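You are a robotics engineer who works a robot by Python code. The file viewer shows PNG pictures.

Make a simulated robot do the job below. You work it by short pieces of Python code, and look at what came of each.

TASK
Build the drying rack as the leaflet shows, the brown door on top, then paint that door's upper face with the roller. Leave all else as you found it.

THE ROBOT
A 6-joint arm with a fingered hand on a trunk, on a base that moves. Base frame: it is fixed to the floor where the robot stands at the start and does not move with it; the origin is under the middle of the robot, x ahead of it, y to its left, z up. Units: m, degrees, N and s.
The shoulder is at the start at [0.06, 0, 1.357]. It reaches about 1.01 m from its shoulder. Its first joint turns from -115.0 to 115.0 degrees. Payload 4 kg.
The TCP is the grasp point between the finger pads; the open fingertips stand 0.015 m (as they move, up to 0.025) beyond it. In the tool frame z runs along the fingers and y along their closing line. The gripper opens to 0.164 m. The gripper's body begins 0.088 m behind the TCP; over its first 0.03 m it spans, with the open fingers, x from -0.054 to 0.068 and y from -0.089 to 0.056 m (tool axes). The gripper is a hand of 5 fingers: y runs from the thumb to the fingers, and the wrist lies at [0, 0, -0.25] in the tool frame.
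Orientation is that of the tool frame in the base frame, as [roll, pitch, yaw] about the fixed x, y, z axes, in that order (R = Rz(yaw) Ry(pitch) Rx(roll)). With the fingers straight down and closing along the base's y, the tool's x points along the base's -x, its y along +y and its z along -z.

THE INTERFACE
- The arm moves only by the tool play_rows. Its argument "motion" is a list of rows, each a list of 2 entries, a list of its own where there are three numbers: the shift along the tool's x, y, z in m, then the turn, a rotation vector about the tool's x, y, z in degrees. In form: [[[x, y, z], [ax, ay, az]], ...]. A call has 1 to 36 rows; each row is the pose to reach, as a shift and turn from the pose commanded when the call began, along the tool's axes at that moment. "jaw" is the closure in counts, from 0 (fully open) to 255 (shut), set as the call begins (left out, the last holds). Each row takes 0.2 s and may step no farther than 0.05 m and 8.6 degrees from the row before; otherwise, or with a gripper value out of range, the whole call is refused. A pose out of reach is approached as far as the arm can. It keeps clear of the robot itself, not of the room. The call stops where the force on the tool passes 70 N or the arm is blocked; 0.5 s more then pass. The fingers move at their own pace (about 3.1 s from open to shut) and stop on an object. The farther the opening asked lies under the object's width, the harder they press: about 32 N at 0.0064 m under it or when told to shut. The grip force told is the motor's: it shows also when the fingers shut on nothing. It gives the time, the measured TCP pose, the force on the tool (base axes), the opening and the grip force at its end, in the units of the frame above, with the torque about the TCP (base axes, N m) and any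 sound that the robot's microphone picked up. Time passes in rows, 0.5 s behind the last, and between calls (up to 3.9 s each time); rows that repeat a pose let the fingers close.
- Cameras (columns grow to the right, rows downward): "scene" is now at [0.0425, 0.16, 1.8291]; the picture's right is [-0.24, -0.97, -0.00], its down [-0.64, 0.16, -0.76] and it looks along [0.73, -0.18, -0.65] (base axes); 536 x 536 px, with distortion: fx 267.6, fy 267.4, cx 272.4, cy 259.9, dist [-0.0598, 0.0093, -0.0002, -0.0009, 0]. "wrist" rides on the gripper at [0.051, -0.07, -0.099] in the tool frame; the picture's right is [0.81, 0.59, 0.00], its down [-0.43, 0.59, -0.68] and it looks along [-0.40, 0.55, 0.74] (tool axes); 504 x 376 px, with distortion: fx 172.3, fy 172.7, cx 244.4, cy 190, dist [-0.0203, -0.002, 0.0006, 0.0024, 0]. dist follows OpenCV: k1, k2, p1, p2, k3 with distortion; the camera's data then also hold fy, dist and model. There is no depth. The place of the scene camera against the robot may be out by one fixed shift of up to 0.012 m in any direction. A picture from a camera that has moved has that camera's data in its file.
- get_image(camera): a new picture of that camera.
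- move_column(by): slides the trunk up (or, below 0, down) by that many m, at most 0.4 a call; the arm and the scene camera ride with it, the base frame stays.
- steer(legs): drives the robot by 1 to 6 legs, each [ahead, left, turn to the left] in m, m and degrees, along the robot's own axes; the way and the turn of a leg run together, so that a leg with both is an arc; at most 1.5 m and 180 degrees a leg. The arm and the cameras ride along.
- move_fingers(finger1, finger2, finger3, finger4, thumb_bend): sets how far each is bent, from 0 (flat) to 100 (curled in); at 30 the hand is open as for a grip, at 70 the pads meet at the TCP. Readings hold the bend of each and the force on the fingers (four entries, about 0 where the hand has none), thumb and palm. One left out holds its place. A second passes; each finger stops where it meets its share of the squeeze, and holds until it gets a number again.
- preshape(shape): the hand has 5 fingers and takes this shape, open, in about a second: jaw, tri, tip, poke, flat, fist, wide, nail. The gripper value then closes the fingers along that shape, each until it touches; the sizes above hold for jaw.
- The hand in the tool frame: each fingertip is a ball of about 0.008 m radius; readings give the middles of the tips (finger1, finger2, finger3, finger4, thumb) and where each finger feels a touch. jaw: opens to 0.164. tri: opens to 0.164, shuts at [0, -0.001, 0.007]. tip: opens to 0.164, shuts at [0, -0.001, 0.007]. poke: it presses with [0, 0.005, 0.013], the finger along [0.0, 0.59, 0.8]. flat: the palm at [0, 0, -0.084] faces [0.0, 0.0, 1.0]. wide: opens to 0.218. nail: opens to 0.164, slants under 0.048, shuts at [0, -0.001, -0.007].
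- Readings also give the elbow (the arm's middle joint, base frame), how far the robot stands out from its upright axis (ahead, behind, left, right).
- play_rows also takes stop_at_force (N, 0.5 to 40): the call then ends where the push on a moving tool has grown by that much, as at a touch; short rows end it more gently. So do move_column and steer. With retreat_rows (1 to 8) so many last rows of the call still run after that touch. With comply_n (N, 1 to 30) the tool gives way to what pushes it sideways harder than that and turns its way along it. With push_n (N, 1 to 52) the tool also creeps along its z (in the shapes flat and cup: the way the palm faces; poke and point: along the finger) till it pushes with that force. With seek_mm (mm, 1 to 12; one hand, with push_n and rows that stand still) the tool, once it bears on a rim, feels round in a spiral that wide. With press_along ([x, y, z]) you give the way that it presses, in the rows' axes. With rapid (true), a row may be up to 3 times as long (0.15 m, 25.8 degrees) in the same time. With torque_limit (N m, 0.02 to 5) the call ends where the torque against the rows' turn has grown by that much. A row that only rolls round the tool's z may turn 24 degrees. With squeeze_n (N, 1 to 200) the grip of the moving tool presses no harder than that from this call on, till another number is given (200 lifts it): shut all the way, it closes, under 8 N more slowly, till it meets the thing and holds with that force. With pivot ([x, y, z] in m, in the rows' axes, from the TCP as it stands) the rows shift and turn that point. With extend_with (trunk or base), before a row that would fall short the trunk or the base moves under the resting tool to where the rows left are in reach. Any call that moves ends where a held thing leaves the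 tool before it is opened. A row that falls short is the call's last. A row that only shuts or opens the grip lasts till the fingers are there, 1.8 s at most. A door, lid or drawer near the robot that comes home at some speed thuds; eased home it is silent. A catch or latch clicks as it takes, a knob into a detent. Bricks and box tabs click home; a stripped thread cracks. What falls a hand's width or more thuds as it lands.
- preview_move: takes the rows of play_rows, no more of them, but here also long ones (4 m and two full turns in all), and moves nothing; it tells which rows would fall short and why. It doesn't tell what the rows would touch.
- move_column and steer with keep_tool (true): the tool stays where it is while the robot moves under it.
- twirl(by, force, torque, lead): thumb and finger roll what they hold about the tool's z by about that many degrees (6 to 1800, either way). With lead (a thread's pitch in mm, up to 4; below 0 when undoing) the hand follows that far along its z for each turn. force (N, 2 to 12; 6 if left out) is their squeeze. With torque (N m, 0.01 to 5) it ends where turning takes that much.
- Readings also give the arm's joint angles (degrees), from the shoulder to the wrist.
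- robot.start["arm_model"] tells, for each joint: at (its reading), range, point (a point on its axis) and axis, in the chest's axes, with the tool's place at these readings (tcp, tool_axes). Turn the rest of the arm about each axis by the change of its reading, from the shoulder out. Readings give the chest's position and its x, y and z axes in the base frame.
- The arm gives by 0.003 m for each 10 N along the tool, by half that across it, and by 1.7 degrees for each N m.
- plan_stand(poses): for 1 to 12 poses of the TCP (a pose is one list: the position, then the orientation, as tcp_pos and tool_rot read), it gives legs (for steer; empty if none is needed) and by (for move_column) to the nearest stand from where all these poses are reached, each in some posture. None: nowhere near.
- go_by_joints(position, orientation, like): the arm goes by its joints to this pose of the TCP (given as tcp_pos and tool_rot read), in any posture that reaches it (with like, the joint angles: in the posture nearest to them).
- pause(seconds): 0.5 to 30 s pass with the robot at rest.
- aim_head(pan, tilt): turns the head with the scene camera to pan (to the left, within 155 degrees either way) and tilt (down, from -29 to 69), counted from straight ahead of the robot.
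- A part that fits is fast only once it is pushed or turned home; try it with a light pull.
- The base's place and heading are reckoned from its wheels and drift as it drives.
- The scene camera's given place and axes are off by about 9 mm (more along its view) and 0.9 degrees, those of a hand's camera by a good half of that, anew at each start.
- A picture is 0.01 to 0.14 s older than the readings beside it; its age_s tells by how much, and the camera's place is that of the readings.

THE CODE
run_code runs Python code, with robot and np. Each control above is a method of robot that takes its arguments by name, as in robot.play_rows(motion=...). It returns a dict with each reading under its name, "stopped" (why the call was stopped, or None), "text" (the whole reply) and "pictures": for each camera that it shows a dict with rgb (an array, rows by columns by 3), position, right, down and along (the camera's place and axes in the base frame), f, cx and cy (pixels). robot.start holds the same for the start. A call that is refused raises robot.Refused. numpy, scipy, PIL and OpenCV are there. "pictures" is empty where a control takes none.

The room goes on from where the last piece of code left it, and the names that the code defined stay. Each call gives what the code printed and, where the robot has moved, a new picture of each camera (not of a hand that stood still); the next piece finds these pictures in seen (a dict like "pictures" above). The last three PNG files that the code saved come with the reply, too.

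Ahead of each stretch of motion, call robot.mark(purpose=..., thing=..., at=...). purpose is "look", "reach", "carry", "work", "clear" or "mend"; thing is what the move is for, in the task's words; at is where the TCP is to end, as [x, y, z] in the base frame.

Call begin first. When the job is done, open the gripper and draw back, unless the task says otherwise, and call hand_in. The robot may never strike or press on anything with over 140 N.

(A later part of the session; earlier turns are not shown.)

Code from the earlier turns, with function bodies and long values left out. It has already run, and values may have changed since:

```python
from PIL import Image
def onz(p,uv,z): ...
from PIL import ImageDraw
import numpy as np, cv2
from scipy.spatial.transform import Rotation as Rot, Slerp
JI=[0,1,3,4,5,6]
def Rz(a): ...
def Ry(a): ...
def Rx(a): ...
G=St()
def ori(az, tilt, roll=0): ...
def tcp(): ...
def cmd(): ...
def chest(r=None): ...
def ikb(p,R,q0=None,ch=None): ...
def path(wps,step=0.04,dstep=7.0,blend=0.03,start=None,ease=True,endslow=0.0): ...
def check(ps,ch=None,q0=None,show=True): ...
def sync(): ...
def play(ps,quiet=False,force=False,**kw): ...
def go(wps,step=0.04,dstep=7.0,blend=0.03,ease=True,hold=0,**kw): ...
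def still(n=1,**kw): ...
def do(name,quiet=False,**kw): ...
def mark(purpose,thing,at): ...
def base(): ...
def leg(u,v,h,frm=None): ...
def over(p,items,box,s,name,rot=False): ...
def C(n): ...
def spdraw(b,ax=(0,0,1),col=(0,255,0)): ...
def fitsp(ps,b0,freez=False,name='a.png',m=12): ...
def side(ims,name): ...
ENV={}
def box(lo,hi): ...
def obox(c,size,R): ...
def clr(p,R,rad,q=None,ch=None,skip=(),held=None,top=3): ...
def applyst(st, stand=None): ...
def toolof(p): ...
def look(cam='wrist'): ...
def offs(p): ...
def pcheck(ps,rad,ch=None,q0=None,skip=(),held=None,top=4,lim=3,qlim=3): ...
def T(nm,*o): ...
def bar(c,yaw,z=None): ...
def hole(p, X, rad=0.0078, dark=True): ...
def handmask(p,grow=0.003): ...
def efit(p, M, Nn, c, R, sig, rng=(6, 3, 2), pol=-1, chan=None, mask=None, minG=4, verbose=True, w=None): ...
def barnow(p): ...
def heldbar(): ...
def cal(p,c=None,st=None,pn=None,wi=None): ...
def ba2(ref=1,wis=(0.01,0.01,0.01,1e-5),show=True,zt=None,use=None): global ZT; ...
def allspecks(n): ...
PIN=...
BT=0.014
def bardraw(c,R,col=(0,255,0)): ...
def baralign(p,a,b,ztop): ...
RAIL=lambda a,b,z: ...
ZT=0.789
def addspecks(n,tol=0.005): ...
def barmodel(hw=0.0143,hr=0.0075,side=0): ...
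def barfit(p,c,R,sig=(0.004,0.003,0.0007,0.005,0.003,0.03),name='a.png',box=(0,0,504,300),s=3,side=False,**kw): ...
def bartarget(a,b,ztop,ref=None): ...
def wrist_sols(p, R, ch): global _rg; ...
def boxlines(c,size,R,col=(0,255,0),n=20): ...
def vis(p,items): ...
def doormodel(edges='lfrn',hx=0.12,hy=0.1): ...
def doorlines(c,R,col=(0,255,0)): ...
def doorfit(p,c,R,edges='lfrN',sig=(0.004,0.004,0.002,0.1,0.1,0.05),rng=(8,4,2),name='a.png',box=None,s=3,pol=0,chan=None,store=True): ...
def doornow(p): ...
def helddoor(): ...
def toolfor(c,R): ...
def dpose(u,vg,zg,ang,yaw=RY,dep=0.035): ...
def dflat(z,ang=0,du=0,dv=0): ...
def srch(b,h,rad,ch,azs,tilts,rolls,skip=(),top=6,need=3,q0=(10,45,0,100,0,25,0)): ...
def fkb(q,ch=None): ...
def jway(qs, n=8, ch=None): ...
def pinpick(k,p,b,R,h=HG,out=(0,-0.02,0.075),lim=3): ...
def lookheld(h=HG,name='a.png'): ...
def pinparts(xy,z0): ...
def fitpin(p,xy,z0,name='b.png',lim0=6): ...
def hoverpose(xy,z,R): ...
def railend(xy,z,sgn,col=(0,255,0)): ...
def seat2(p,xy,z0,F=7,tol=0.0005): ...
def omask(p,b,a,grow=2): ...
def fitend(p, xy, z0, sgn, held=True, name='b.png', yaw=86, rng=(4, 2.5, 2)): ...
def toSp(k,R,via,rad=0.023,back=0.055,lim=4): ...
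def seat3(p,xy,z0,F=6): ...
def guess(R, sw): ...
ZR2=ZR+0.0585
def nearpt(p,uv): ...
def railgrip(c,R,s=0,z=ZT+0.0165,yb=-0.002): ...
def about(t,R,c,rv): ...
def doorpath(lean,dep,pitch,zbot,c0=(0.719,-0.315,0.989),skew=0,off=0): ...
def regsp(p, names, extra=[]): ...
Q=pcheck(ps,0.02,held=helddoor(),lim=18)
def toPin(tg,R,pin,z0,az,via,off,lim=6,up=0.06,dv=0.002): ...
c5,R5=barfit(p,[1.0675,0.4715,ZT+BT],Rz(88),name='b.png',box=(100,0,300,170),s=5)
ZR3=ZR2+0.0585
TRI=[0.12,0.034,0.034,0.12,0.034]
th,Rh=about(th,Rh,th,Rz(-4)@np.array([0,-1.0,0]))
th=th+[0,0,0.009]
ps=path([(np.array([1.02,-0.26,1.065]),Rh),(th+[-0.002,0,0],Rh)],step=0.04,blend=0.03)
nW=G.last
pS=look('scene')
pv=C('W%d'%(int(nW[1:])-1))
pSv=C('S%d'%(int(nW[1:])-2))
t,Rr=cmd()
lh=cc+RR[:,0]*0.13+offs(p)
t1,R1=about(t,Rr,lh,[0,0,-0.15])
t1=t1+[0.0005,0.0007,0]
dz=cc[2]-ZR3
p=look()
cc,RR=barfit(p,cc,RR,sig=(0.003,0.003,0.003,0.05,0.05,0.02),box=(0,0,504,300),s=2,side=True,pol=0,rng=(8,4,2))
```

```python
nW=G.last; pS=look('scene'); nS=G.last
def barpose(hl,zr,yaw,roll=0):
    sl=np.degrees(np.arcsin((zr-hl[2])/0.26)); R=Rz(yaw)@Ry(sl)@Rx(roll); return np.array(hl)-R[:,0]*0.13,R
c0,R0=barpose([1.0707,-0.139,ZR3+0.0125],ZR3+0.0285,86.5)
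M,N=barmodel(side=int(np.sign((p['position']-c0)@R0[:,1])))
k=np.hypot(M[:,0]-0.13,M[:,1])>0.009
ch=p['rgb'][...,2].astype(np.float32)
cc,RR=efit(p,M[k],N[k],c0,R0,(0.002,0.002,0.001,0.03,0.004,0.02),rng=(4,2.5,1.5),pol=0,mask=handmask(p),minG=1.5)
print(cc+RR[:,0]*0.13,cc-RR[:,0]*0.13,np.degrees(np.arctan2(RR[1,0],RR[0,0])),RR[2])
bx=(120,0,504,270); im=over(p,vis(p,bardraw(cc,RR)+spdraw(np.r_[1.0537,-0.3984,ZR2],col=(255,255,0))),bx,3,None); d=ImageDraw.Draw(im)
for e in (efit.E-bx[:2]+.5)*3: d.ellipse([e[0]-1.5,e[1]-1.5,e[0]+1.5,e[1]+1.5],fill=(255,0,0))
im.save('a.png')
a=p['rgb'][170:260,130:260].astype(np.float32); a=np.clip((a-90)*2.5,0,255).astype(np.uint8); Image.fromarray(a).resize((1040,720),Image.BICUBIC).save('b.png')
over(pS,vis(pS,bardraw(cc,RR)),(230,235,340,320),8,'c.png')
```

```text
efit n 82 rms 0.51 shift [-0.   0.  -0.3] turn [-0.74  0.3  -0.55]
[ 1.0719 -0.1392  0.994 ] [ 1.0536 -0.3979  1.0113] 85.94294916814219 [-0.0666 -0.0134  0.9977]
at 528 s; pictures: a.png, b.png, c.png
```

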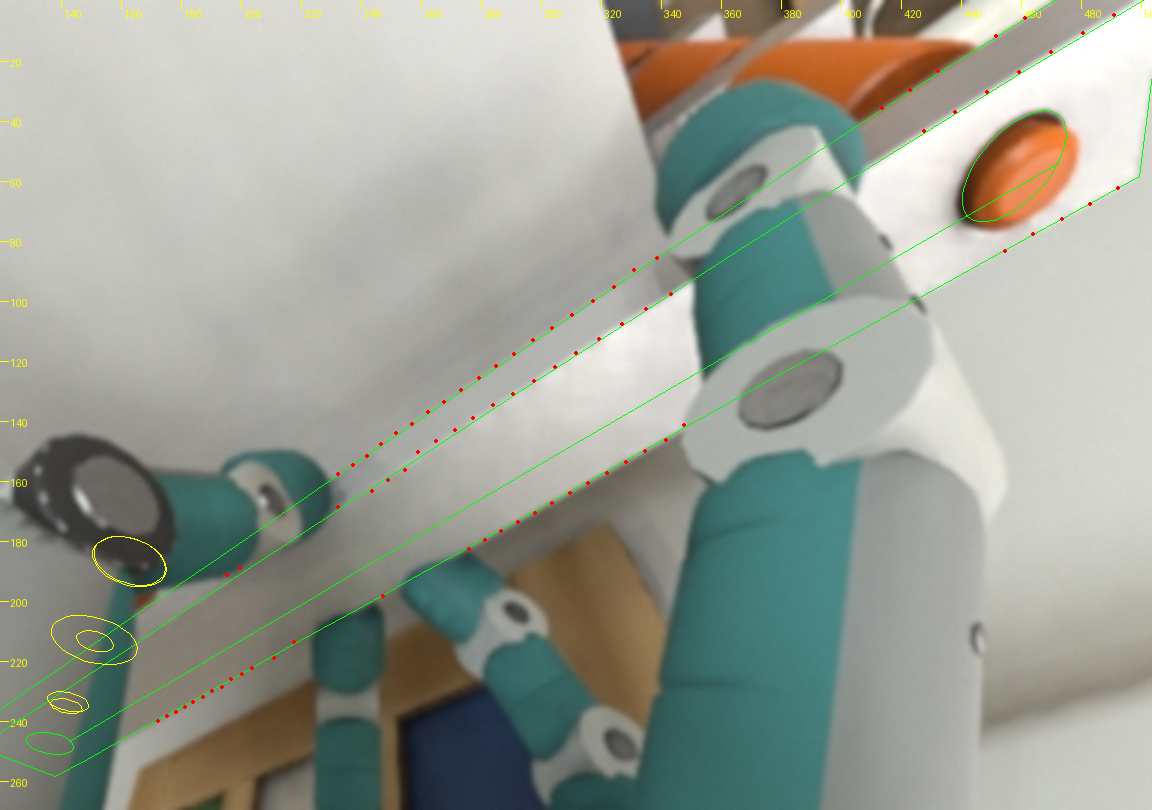

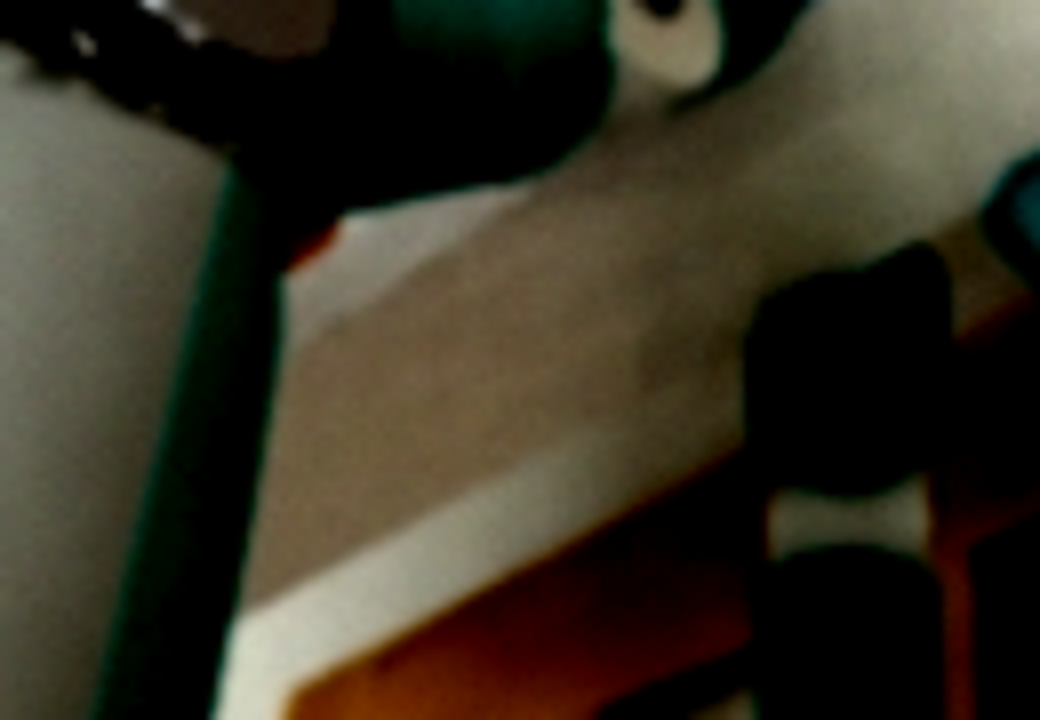

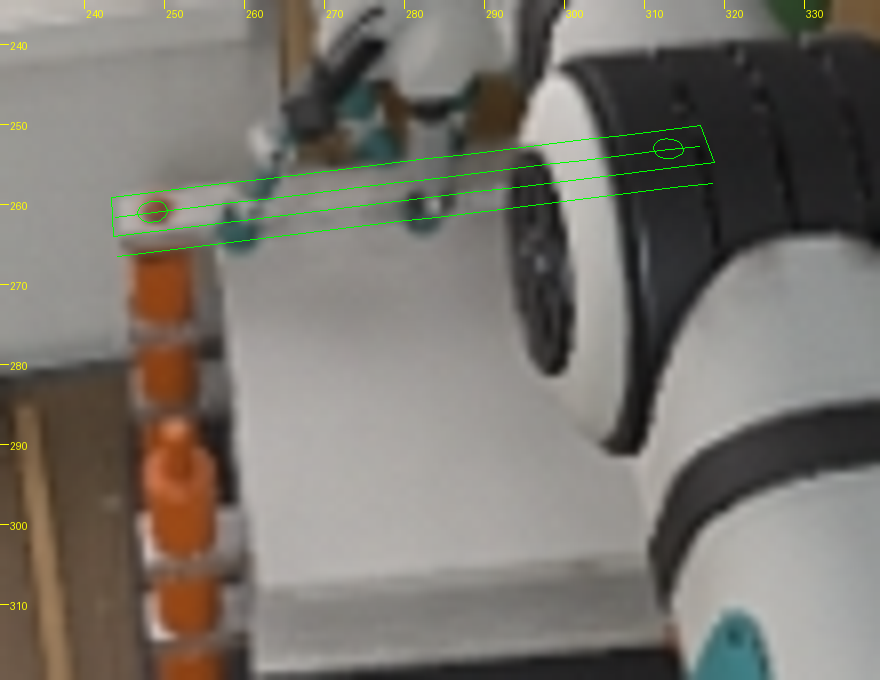

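```python
mark('mend','rail',tcp()-[0,0,0.02])
sync(); t,Rr=cmd(); hl=np.array([1.0719,-0.1392,0.99])+offs(p)*0; hr=np.array([1.0536,-0.398,0.997])
ps=[]
for s_ in np.linspace(0,1,11)[1:]:
    a_,b_2=about(t,Rr,hr,Rz(-4)@np.array([1.3*min(1,s_*2.5),0,0])); a_,b_2=about(a_,b_2,hl,[0,0,0.8*s_]); ps.append((a_,b_2))
print(ps[-1][0]-t)
r=play(ps,push_n=2,press_along=[float(x) for x in Rr.T@np.array([0,0,-1.])])
p=look(); print(tcp())
```

```text
[ 0.0018 -0.0004  0.0029]
t 529.9 tcp [ 1.0645 -0.269   1.0076] d [-1.1  0.8 -3. ] F [-0.7 -0.   0.8] T [-0.18 -0.02 -0.04] w 0.0296 gf 25.1 ff [0.0, 13.2, 13.8, 0.0, 27.4, 0.1] stop None
    touch: [-, [0.0121, 0.0112, 0.0059], [-0.0131, 0.0117, 0.0054], -, [0.0003, -0.0164, 0.0063]]
    joints allow a turn about the tool's z of: [170.0, -170.0]
    stops so far: 1
[ 1.0645 -0.269   1.0076]
at 530 s; pictures: scene, wrist
```

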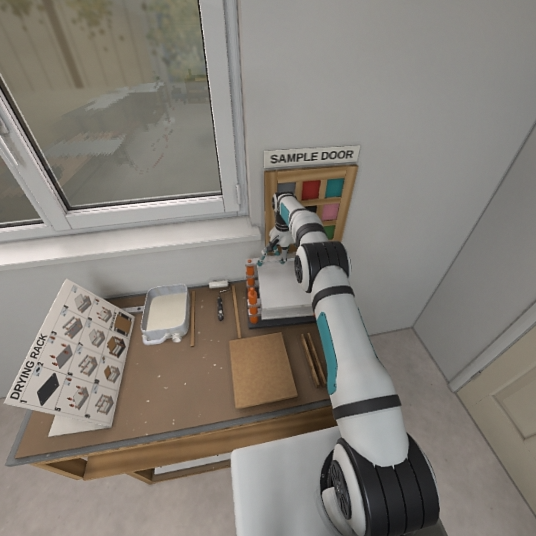

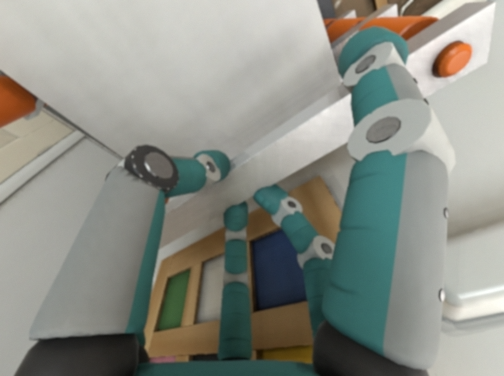

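```python
def edgebar(p,hl,zr,yaw,name='a.png',fr=None,bx=(120,0,504,270)):
    c0,R0=barpose(hl,zr,yaw); M,N=barmodel(side=int(np.sign((p['position']-c0)@R0[:,1]))); k=np.hypot(M[:,0]-0.13,M[:,1])>0.009
    cc,RR=efit(p,M[k],N[k],c0,R0,(0.002,0.002,0.001,0.03,0.004,0.02),rng=(4,2.5,1.5),pol=0,mask=handmask(p),minG=1.2)
    print(cc+RR[:,0]*0.13,cc-RR[:,0]*0.13,np.degrees(np.arctan2(RR[1,0],RR[0,0])),RR[2])
    im=over(p,vis(p,bardraw(cc,RR)+([] if fr is None else spdraw(np.r_[fr,ZR2],col=(255,255,0)))),bx,3,None); d=ImageDraw.Draw(im)
    for e in (efit.E-bx[:2]+.5)*3: d.ellipse([e[0]-1.5,e[1]-1.5,e[0]+1.5,e[1]+1.5],fill=(255,0,0))
    im.save(name); return cc,RR
cc,RR=edgebar(p,[1.0715,-0.139,ZR3+0.011],ZR3+0.0285,86.3,fr=[1.0537,-0.3984])
p0=C(nW); print(Rot.from_matrix(toolof(p)[1]@toolof(p0)[1].T).as_rotvec(degrees=True), toolof(p)[0]-toolof(p0)[0])
side([over(q,spdraw(np.r_[1.0537,-0.3984,ZR2],col=(255,255,0)),(150,175,210,245),9,None) for q in (p0,p)],'b.png')
fitsp([p0],np.r_[PIN['NR'],ZR2],name=None,m=10); fitsp([p],np.r_[PIN['NR'],ZR2],name=None,m=10)
```

```text
efit n 90 rms 0.45 shift [ 0.4 -2.5  0.1] turn [-0.31  0.19 -0.17]
[ 1.0744 -0.1388  0.9932] [ 1.0569 -0.3976  1.0115] 86.12453719046341 [-0.0706 -0.0057  0.9975]
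[1.5515 0.3312 0.9911] [ 0.003   0.0013 -0.0005]
spacer [ 0.9027 -0.3948  0.924 ] rms 0.61 n 121
spacer [ 0.9043 -0.3939  0.924 ] rms 0.57 n 102
at 530 s; pictures: a.png, b.png
```

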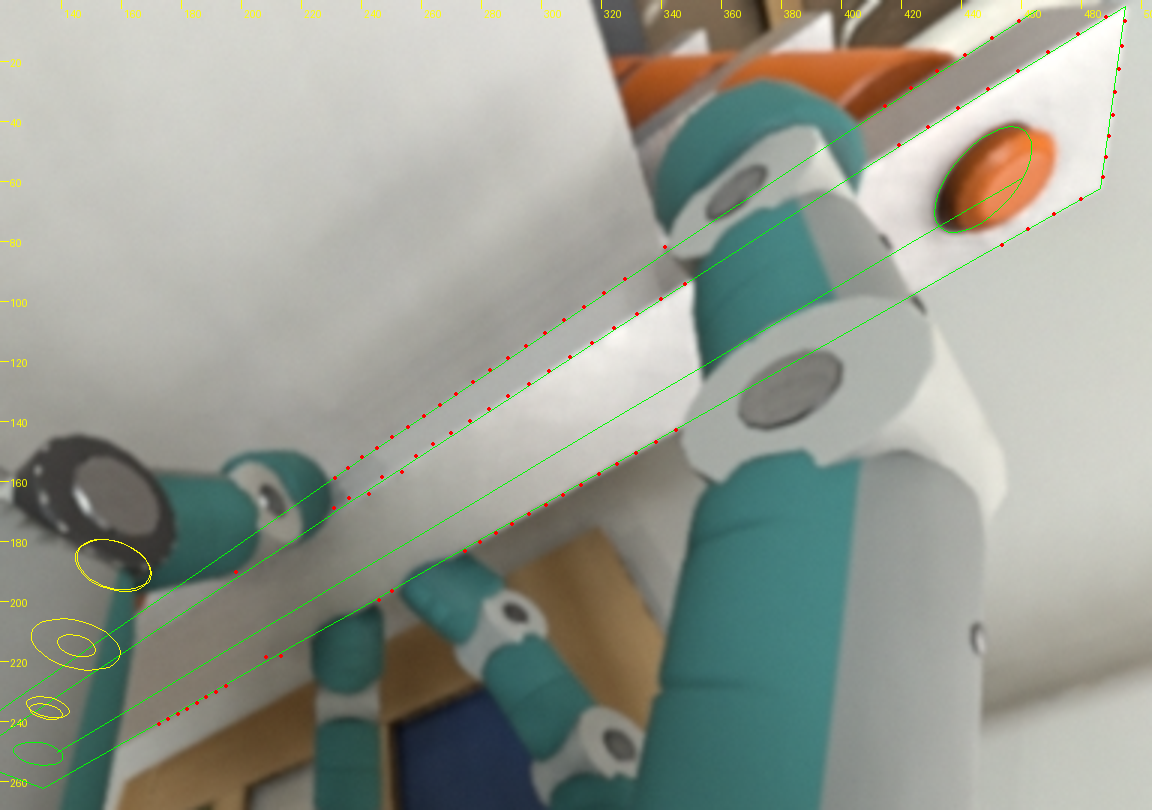

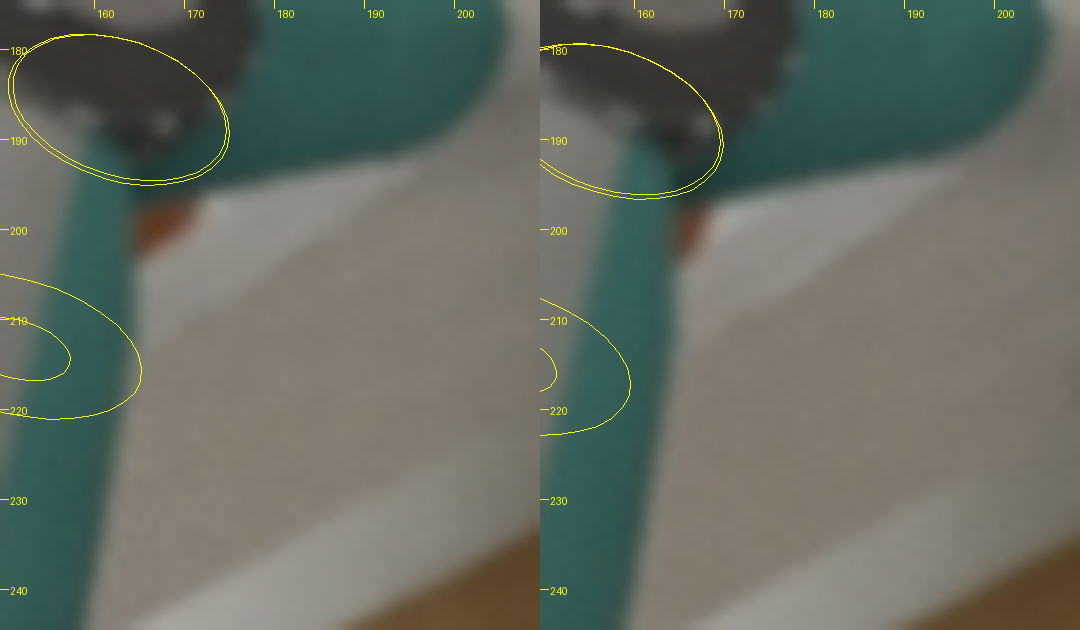

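```python
def sweep(du,dv=0,n=8,push=1.6,hl=np.array([1.0719,-0.1392,0.99])):
    sync(); t,Rr=cmd(); ps=[]
    for s_ in np.linspace(0,1,n+1)[1:]:
        a_,b_2=about(t,Rr,hl,[0,0,np.degrees(du/0.13)*s_]); ps.append((a_+[0,dv*s_,0],b_2))
    return play(ps,push_n=push,press_along=[float(x) for x in Rr.T@np.array([0,0,-1.])])
sweep(0.0018); p=look()
cc,RR=edgebar(p,[1.0735,-0.139,ZR3+0.011],ZR3+0.0285,86.6,fr=[1.0537,-0.3984]); fitsp([p],np.r_[PIN['NR'],ZR2],name=None,m=10)
```

```text
t 531.7 tcp [ 1.0671 -0.2709  1.006 ] d [ 0.8 -1.8 -1.6] F [ 0.2  0.3 -0.2] T [-0.02 -0.02 -0.03] w 0.0295 gf 24.9 ff [0.0, 14.5, 11.9, 0.1, 26.5, 0.0] stop None
    touch: [-, [0.0114, 0.0117, 0.0065], [-0.0127, 0.0123, 0.0046], -, [-0.0004, -0.0162, 0.0062]]
    joints allow a turn about the tool's z of: [170.0, -170.0]
    stops so far: 1
efit n 67 rms 0.62 shift [-1.2  0.5  0.7] turn [ 0.75 -0.08 -1.82]
[ 1.077  -0.1404  0.9944] [ 1.0534 -0.3988  1.0116] 84.77656261508382 [-0.0662  0.0109  0.9977]
spacer [ 0.9044 -0.3934  0.924 ] rms 0.69 n 93
at 532 s; pictures: scene, wrist, a.png
```

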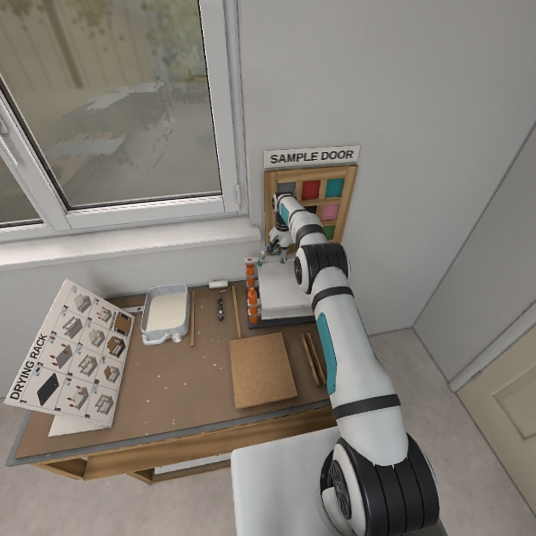

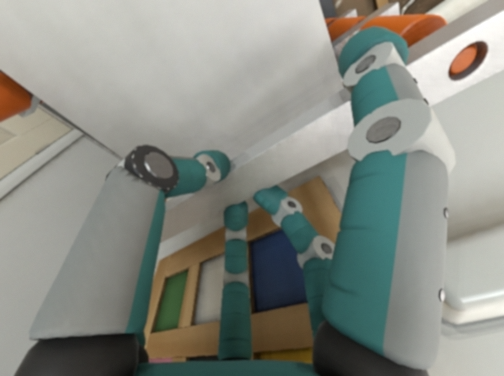

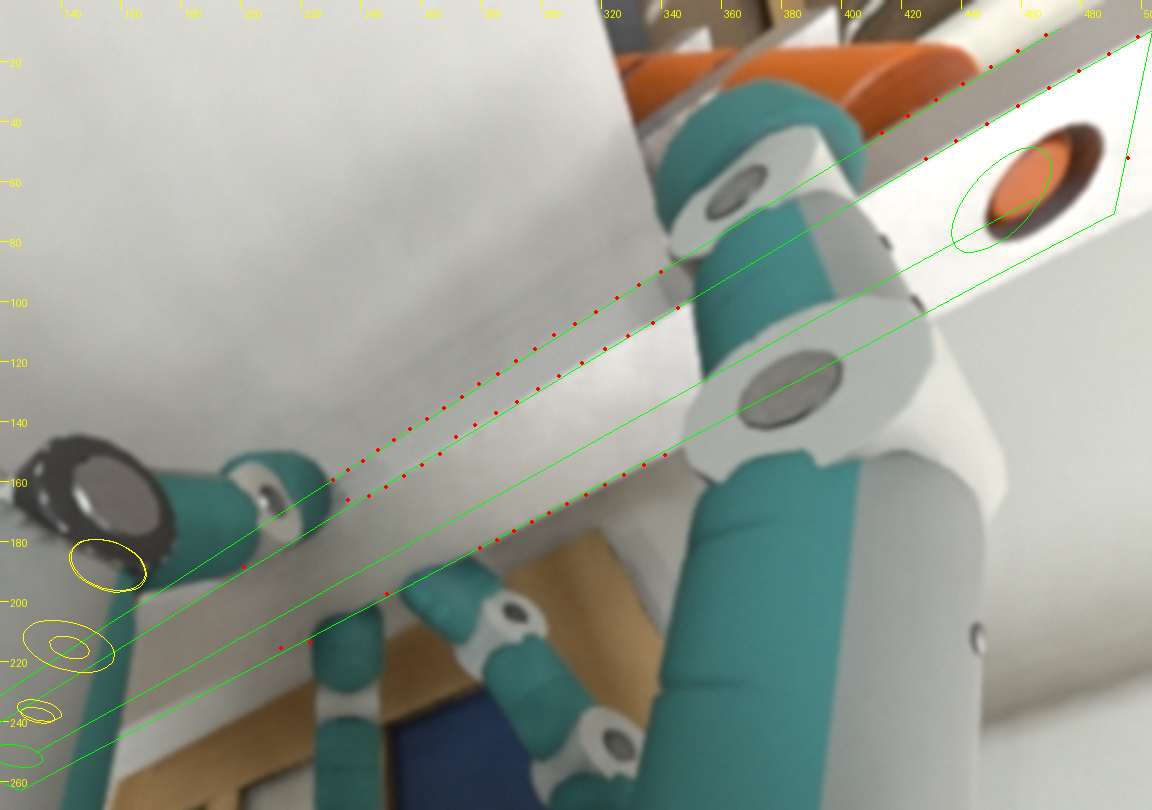

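```python
sync(); t,Rr=cmd(); mark('work','rail',t-[0,0,0.019])
t1,R1=about(t,Rr,t,[-0.6,0,-0.5])
r=go([(t1+[-0.0007,0.0005,-0.025],R1)],step=0.003,ease=False,stop_at_force=5)
p=look(); cc,RR=edgebar(p,[1.0725,-0.139,ZR3],ZR3,86.2,fr=[1.0537,-0.3984])
```

```text
t 533.9 tcp [ 1.0662 -0.27    0.9876] d [-0.2  0.4  6.6] F [ 0.1 -0.6  1.2] T [ 0.02 -0.01 -0.02] w 0.0296 gf 24.7 ff [0.0, 15.5, 11.9, 0.0, 27.4, 0.0] stop stopped in row 8: the force on the tool changed by as much as was asked; the commanded pose now lies on the row's line, as far along as the tool got
    touch: [-, [0.0126, 0.0118, 0.006], [-0.0129, 0.0125, 0.0048], -, [-0.0003, -0.016, 0.0061]]
    joints allow a turn about the tool's z of: [170.0, -170.0]
    stops so far: 1
    stopped in row 8: the force on the tool changed by as much as was asked; the commanded pose now lies on the row's line, as far along as the tool got
efit n 64 rms 0.71 shift [ 0.  -3.3  1.2] turn [-0.34 -0.04  0.71]
[ 1.0741 -0.1391  0.9838] [ 1.0601 -0.3987  0.9836] 86.9144413801694 [ 0.0007 -0.0059  1.    ]
at 534 s; pictures: scene, wrist, a.png
```

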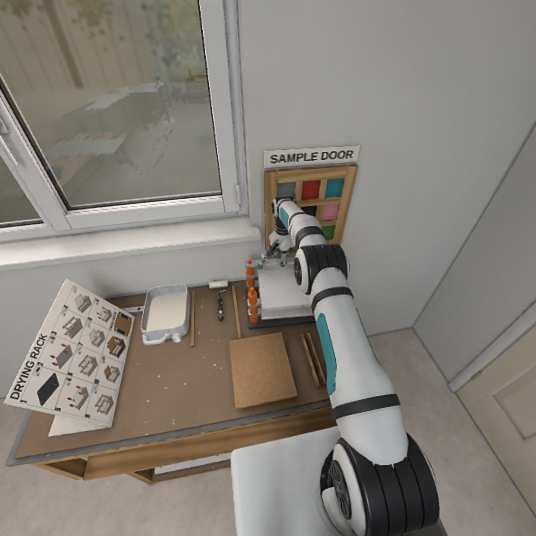

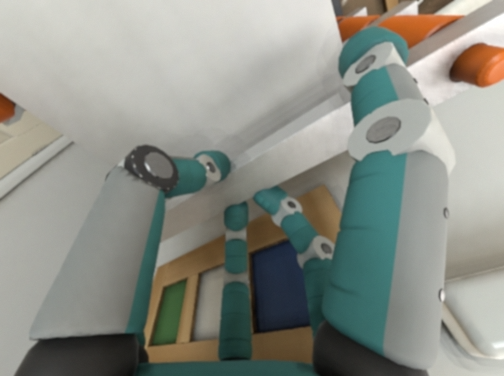

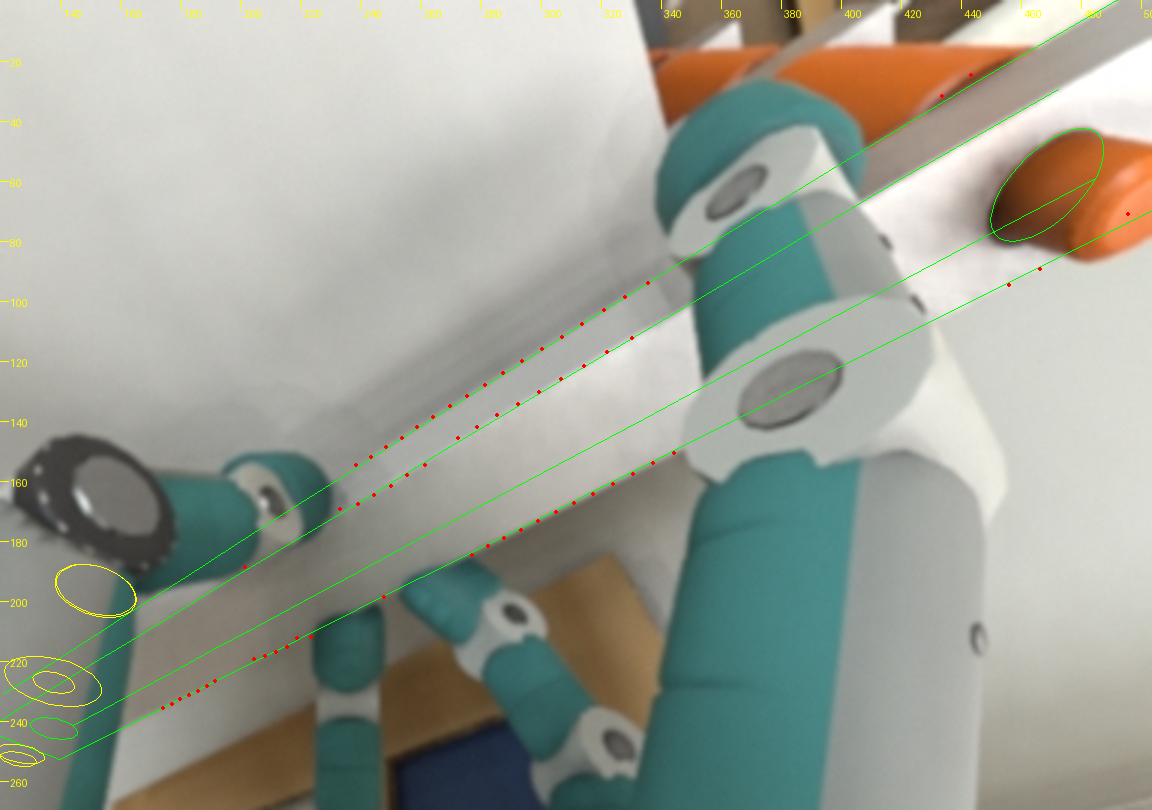

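```python
ENV['railF3']=obox(np.r_[(PIN['FL']+PIN['FR'])/2,ZR3-BT/2],[0.3,0.028,BT],Rz(86))
t,Rr=cmd(); R5h=Rx(-4)@ori(-1.5,5,0)
ps=path([(t+[-0.002,0,0.04],Rr),(np.array([0.95,-0.235,1.15]),R5h)],step=0.04,blend=0.02)
pcheck(ps[2:],TRI,qlim=2)
mark('clear','rail',ps[-1][0]); still(3,jaw=184,quiet=True); play(ps,quiet=True)
pS=look('scene'); over(pS,[],(230,235,340,340),8,'b.png')
mark('reach','rail',[1.072,0.592,ZT+0.017])
do('steer',legs=[leg(0.247,0.68,0)],quiet=True); sync(); G.stand=16
do('move_column',by=-0.135,quiet=True); sync(); print(base(),chest()[0],tcp())
p=look(); nW=G.last; pS=look('scene'); nS=G.last
c5n,R5n=barfit(p,c5,R5,sig=(0.01,0.01,0.0007,0.005,0.003,0.03),rng=(6,3,2),box=(50,0,400,250),s=3)
```

```text
n 6 maxerr 0.0 qmin [-2. 34.  0. 49. -5. 62.  2.] qmax [ 2. 60.  0. 79. -1. 68.  6.] end [-2. 34.  0. 79. -5. 62.  6.] dq 10
  clear [(34.8, 'sill', 'prox1', 0), (53.6, 'railF3', 'tip1', 0), (57.0, 'board', 'prox1', 0), (71.6, 'FL3', 'tip0', 0)]
[ 0.2424  0.6718 -0.2585] [0.2437 0.6772 1.1133] [0.9398 0.6827 1.0148]
efit n 203 rms 0.30 shift [-14.4   3.8   0.5] turn [-0.1   0.07  0.21]
rail [1.0653 0.459  0.8032] yaw 88.72 slope -0.002 roll -0.001 in tool [-0.2024  0.1124  0.2396]
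at 545 s; pictures: scene, wrist, b.png, a.png
```

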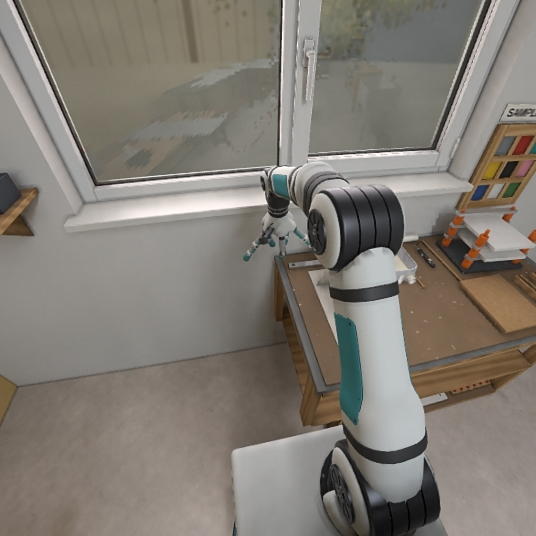

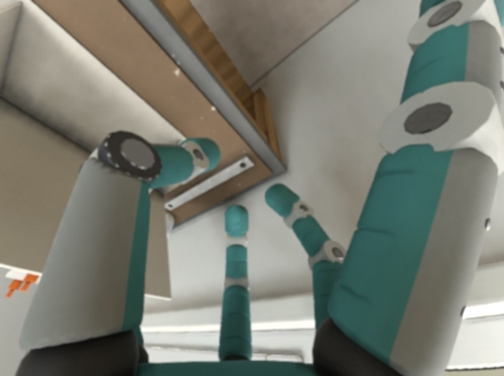

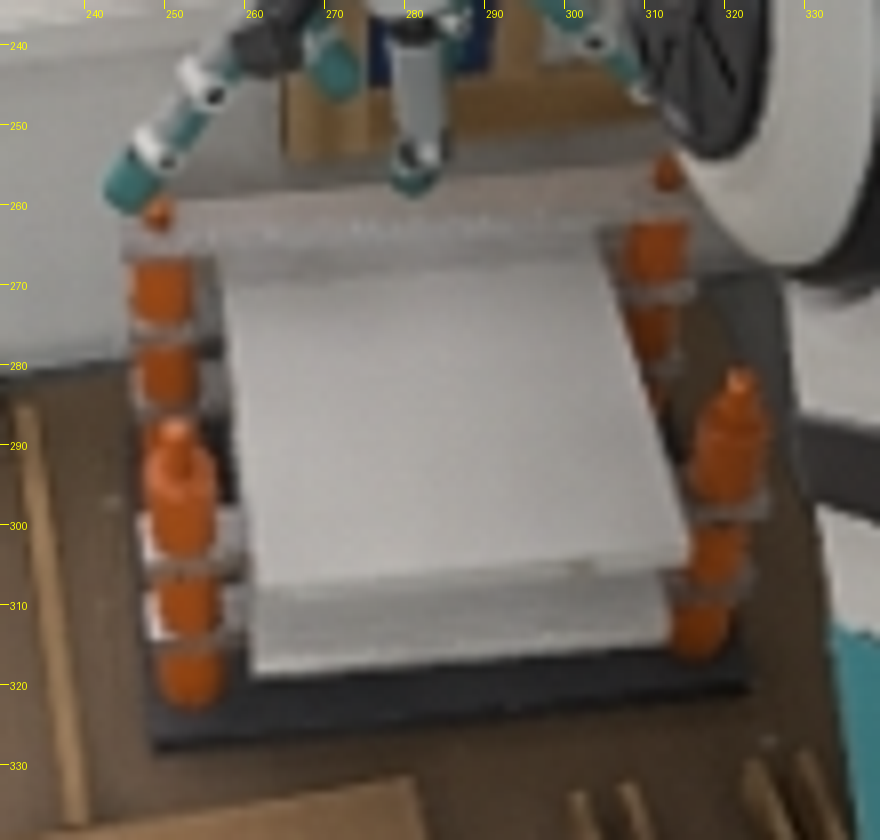

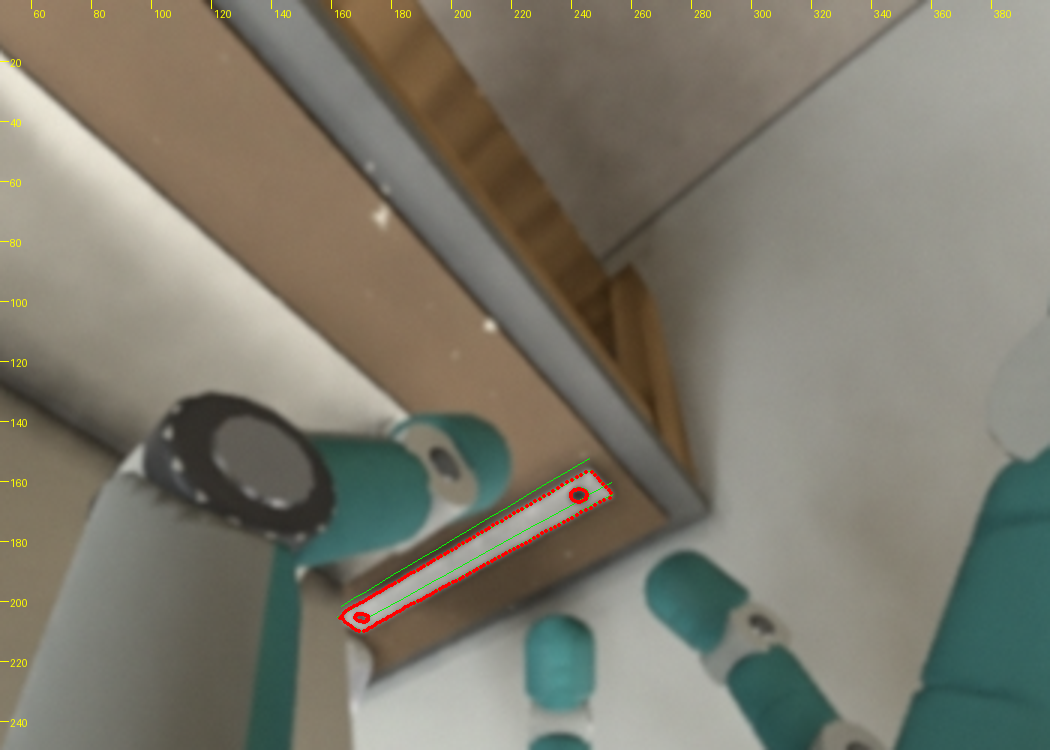

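```python
applyst(np.array([0.004,0.0142,0.0])); p=C(nW)
c5n=c5n+[0.004,0.0142,0]; print(base(),chest()[0],tcp(),cmd()[0])
print('leaflet top corner',onz(p,[171,299.5],1.056))
ENV['table']=box([0.565,-0.535,0.775],[1.172,0.637,0.789]); ENV['table2']=box([0.565,-0.535,0.75],[1.173,0.668,0.780])
R5h=Rx(-4)@ori(-1.4,5,0)
g5=railgrip(c5n,R5h,0,z=0.8062)+R5n[:,0]*0.118
print(g5,clr(g5,R5h,TRI,skip=('b5',),top=5))
ps=path([(np.array([1.04,0.615,0.89]),R5h),(g5+[-0.003,0.002,0.04],R5h)],step=0.04,blend=0.03)
Q=pcheck(ps,TRI,lim=8,qlim=2)
CL=[0.094,0.022,0.022,0.094,0.022]
g5b=g5+[-0.008,0.125,0]; Rm=Rx(-2)@ori(0,2.5,0); gm=np.array([1.0635,0.598,0.8055])
for g,R in ((g5,R5h),(g5b,R5h),(gm,Rm),(gm+[-0.005,0.005,0.04],Rm)):
    q,e=ikb(g,R,Q[-1]); print(round(e,1),q[JI].round(0),clr(g,R,CL,q,skip=('b5',),top=5))
```

```text
[ 0.2464  0.686  -0.2585] [0.2477 0.6914 1.1133] [0.9438 0.6969 1.0148] [0.9438 0.6969 1.0148]
leaflet top corner [[1.0298 0.5149 1.056 ]]
[1.0739 0.5912 0.8061] [(-0.7, 'table', 'tip4'), (8.3, 'table2', 'tip4'), (15.9, 'sill', 'wrist'), (22.2, 'foot', 'tip3'), (38.0, 'leaflet', 'wrist')]
n 8 maxerr 0.0 qmin [-2. 36.  0. 33. -5. 61. -4.] qmax [ 6. 74.  0. 78. -4. 68.  6.] end [ 6. 74.  0. 33. -4. 68. -4.] dq 9
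  clear [(5.9, 'gus97', 'tip3', 4), (19.8, 'sill', 'wrist', 7), (32.5, 'b5', 'tip1', 7), (39.3, 'table', 'tip4', 7)]
Traceback (most recent call last):
  File "code224", line 9, in <module>
    Q=pcheck(ps,TRI,lim=8,qlim=2)
  File "code44", line 10, in pcheck
    assert o[0][0]>=lim and E.max()<2 and min(qmargin(q) for q in Q)>=qlim,'path not clear'
           ^^^^^^^^^^^^^^^^^^^^^^^^^^^^^^^^^^^^^^^^^^^^^^^^^^^^^^^^^^^^^^^
AssertionError: path not clear
at 545 s; pictures: none, as the robot has not moved
```

```python
ps=path([(np.array([1.05,0.645,0.89]),R5h),(g5+[-0.003,0.002,0.04],R5h)],step=0.04,blend=0.03)
Q=pcheck(ps,TRI,lim=8,qlim=2)
CL=[0.094,0.022,0.022,0.094,0.022]
g5b=g5+[-0.008,0.125,0]; Rm=Rx(-2)@ori(0,2.5,0); gm=np.array([1.0635,0.598,0.8055])
for g,R in ((g5,R5h),(g5b,R5h),(gm,Rm),(gm+[-0.005,0.005,0.04],Rm)):
    q,e=ikb(g,R,Q[-1]); print(round(e,1),q[JI].round(0),clr(g,R,CL,q,skip=('b5',),top=5))
play(ps); p=look(); c5n,R5n=barfit(p,c5n,R5n,box=(0,0,504,300),s=2,side=True,pol=0)
```

```text
n 9 maxerr 0.0 qmin [-2. 36.  0. 33. -5. 62. -4.] qmax [ 6. 74.  0. 77. -4. 68.  6.] end [ 6. 74.  0. 33. -4. 68. -4.] dq 8
  clear [(19.8, 'sill', 'wrist', 8), (30.5, 'gus97', 'tip3', 4), (32.5, 'b5', 'tip1', 8), (39.3, 'table', 'tip4', 8)]
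0.0 [ 6. 79. 28. -4. 67. -4.] [(0.4, 'table', 'tip4'), (6.2, 'foot', 'tip3'), (9.4, 'table2', 'tip4'), (15.9, 'sill', 'wrist'), (38.0, 'leaflet', 'wrist')]
0.0 [-3. 74. 38. -5. 63.  7.] [(9.3, 'table', 'tip3'), (18.3, 'table2', 'tip3'), (23.9, 'sill', 'wrist'), (64.3, 'wall', 'prox1'), (65.0, 'foot', 'tip3')]
0.0 [ 7. 80. 28. -2. 70. -6.] [(0.9, 'table', 'tip4'), (2.7, 'foot', 'tip3'), (9.9, 'table2', 'tip4'), (15.4, 'sill', 'wrist'), (35.7, 'leaflet', 'wrist')]
0.0 [ 6. 73. 35. -2. 70. -6.] [(21.4, 'sill', 'wrist'), (40.9, 'table', 'tip4'), (42.7, 'foot', 'tip3'), (45.1, 'gus97', 'tip3'), (46.8, 'leaflet', 'wrist')]
t 547.4 tcp [1.0717 0.5943 0.8479] d [0.8 1.2 1.8] F [-0.6  0.7  0.1] T [-0.01  0.04  0.01] w 0.0475 gf 0.1 ff [0.0, 0.1, 0.0, 0.0, 0.1, 0.1] stop None
    joints allow a turn about the tool's z of: [170.0, -160.0]
    stops so far: 1
efit n 89 rms 0.27 shift [ 1.2  1.1 -0.8] turn [-0.01  0.05 -0.09]
rail [1.0682 0.4745 0.8023] yaw 88.63 slope -0.003 roll -0.001 in tool [-0.1167 -0.0038  0.0531]
at 547 s; pictures: scene, wrist, a.png
```

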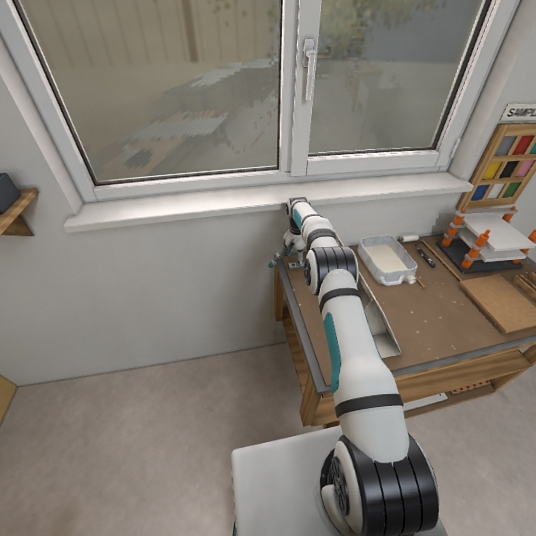

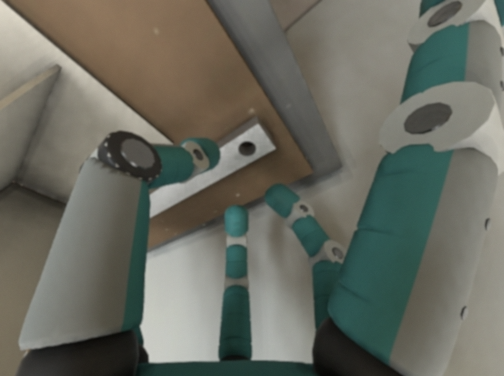

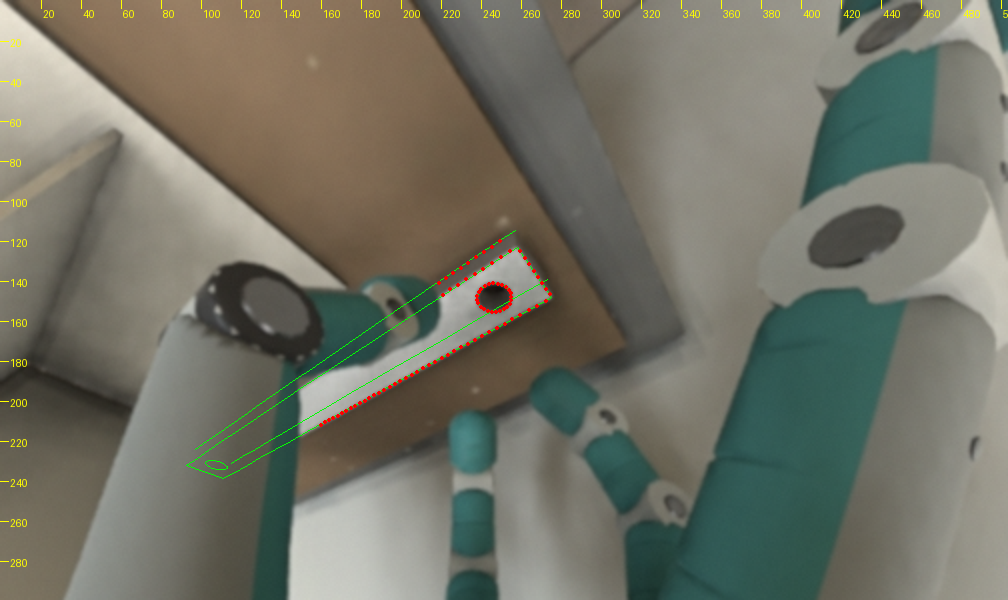

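```python
o=offs(p); R5h=Rx(-3)@ori(-1.4,4,0)
g5=railgrip(c5n,R5h,0,z=0.8058,yb=-0.001)+R5n[:,0]*0.118
q,e=ikb(g5+o,R5h); print(o,e,q.round(0),clr(g5,R5h,TRI,q,skip=('b5',),top=4))
play(path([(g5+o,R5h)],step=0.016))
assert abs(np.array(G.r['force'])).max()<9
still(4,jaw=255,squeeze_n=14)
p=look(); cc,RR=barfit(p,c5n,R5n,sig=(0.003,0.003,0.001,0.05,0.01,0.02),box=(0,0,504,300),s=2,side=True,pol=0)
```

```text
[ 0.0002 -0.0013 -0.0011] 2.658904357045917e-05 [ 7. 81.  0. 26. -3. 69. -4.] [(-0.7, 'table', 'tip4'), (8.3, 'table2', 'tip4'), (13.4, 'sill', 'wrist'), (20.3, 'foot', 'tip3')]
t 548.8 tcp [1.0731 0.5915 0.8072] d [0.9 0.5 2.8] F [-0.8 -0.   3.1] T [-0.01  0.1   0.  ] w 0.0468 gf 0.1 ff [0.0, 0.0, 0.0, 0.1, 3.4, 0.0] stop None
    touch: [-, -, -, -, [0.0049, -0.0318, 0.0151]]
    joints allow a turn about the tool's z of: [170.0, -160.0]
    stops so far: 1
t 550.6 tcp [1.0741 0.592  0.8047] d [1.9 1.  0.3] F [-0.2 -0.3  2.8] T [0.   0.1  0.02] w 0.0287 gf 14.2 ff [0.0, 7.5, 5.7, 0.0, 15.4, 0.1] stop None
    mean force: [-1.13, 0.03, 3.24]
    touch: [-, [0.01, 0.0124, 0.0063], [-0.0102, 0.0122, 0.0047], -, [0.0008, -0.017, 0.0078]]
    joints allow a turn about the tool's z of: [170.0, -160.0]
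    stops so far: 1
efit n 55 rms 0.30 shift [-0.2 -0.7  0.1] turn [-0.28  0.01  0.05]
rail [1.0689 0.4743 0.8024] yaw 88.68 slope -0.003 roll -0.006 in tool [-0.1171 -0.0023  0.0086]
at 551 s; pictures: scene, wrist, a.png
```

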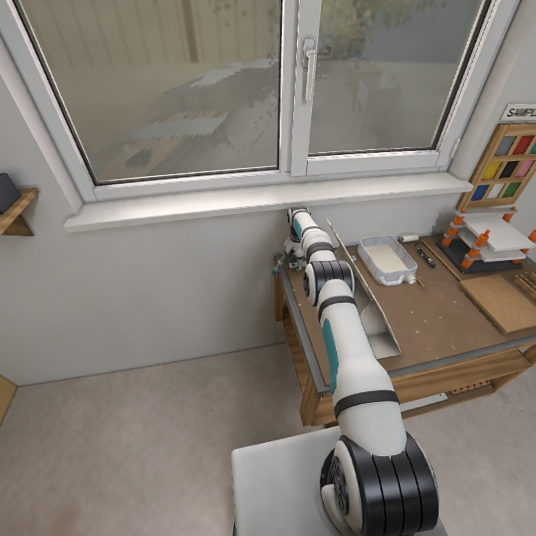

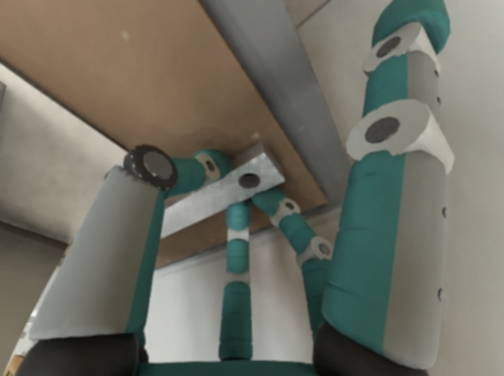

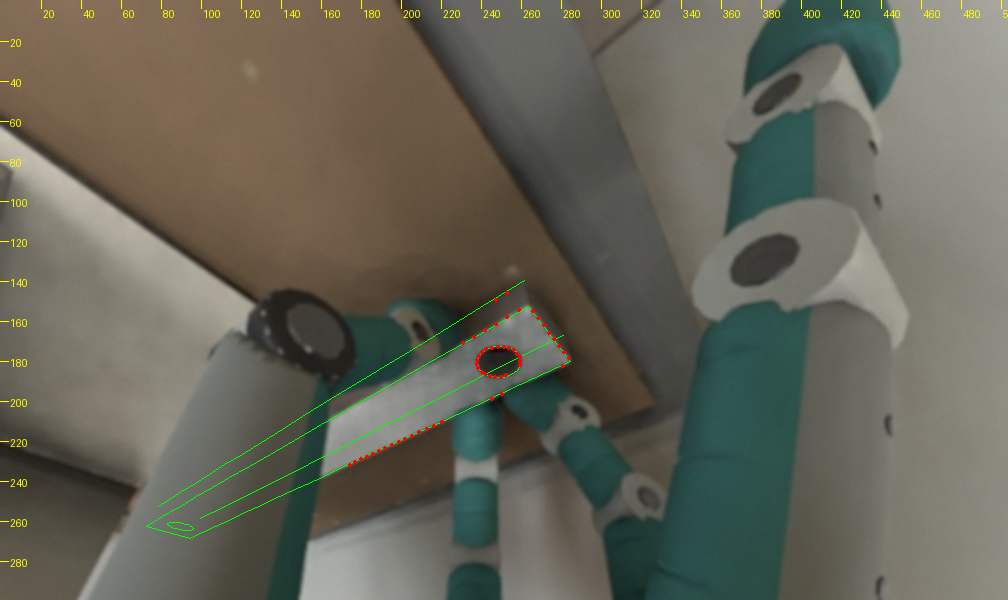

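```python
t,Rr=cmd(); mark('work','rail',t+[-0.008,0.125,0.002])
ps=path([(t+[-0.001,0.012,0.002],Rr),(t+[-0.008,0.125,0.002],Rr)],step=0.02,blend=0.005); check(ps)
play(ps); p=look(); cc,RR=barnow(p); cc,RR=barfit(p,cc,RR,sig=(0.003,0.003,0.001,0.05,0.01,0.02),box=(0,0,504,300),s=2,side=True,pol=0)
```

```text
n 9 maxerr 0.0 qmin [-3. 75.  0. 26. -4. 65. -4.] qmax [ 6. 80.  0. 36. -3. 69.  6.] end [-3. 75.  0. 36. -4. 65.  6.] dq 2
t 552.7 tcp [1.0679 0.7179 0.8061] d [ 3.7  1.9 -0.3] F [ 0.7  0.4 -1. ] T [0.04 0.01 0.02] w 0.0278 gf 14.3 ff [0.0, 8.2, 6.7, 0.0, 14.9, 0.0] stop None
    touch: [-, [0.0107, 0.0093, 0.0065], [-0.0118, 0.0102, 0.0054], -, [-0.0003, -0.0175, 0.0073]]
    joints allow a turn about the tool's z of: [160.0, -170.0]
    stops so far: 1
efit n 54 rms 0.26 shift [-0.9  0.8 -1.1] turn [-1.75  0.27 -0.17]
rail [1.0607 0.5994 0.803 ] yaw 88.55 slope -0.008 roll -0.037 in tool [-0.1179 -0.0032  0.0097]
at 553 s; pictures: scene, wrist, a.png
```

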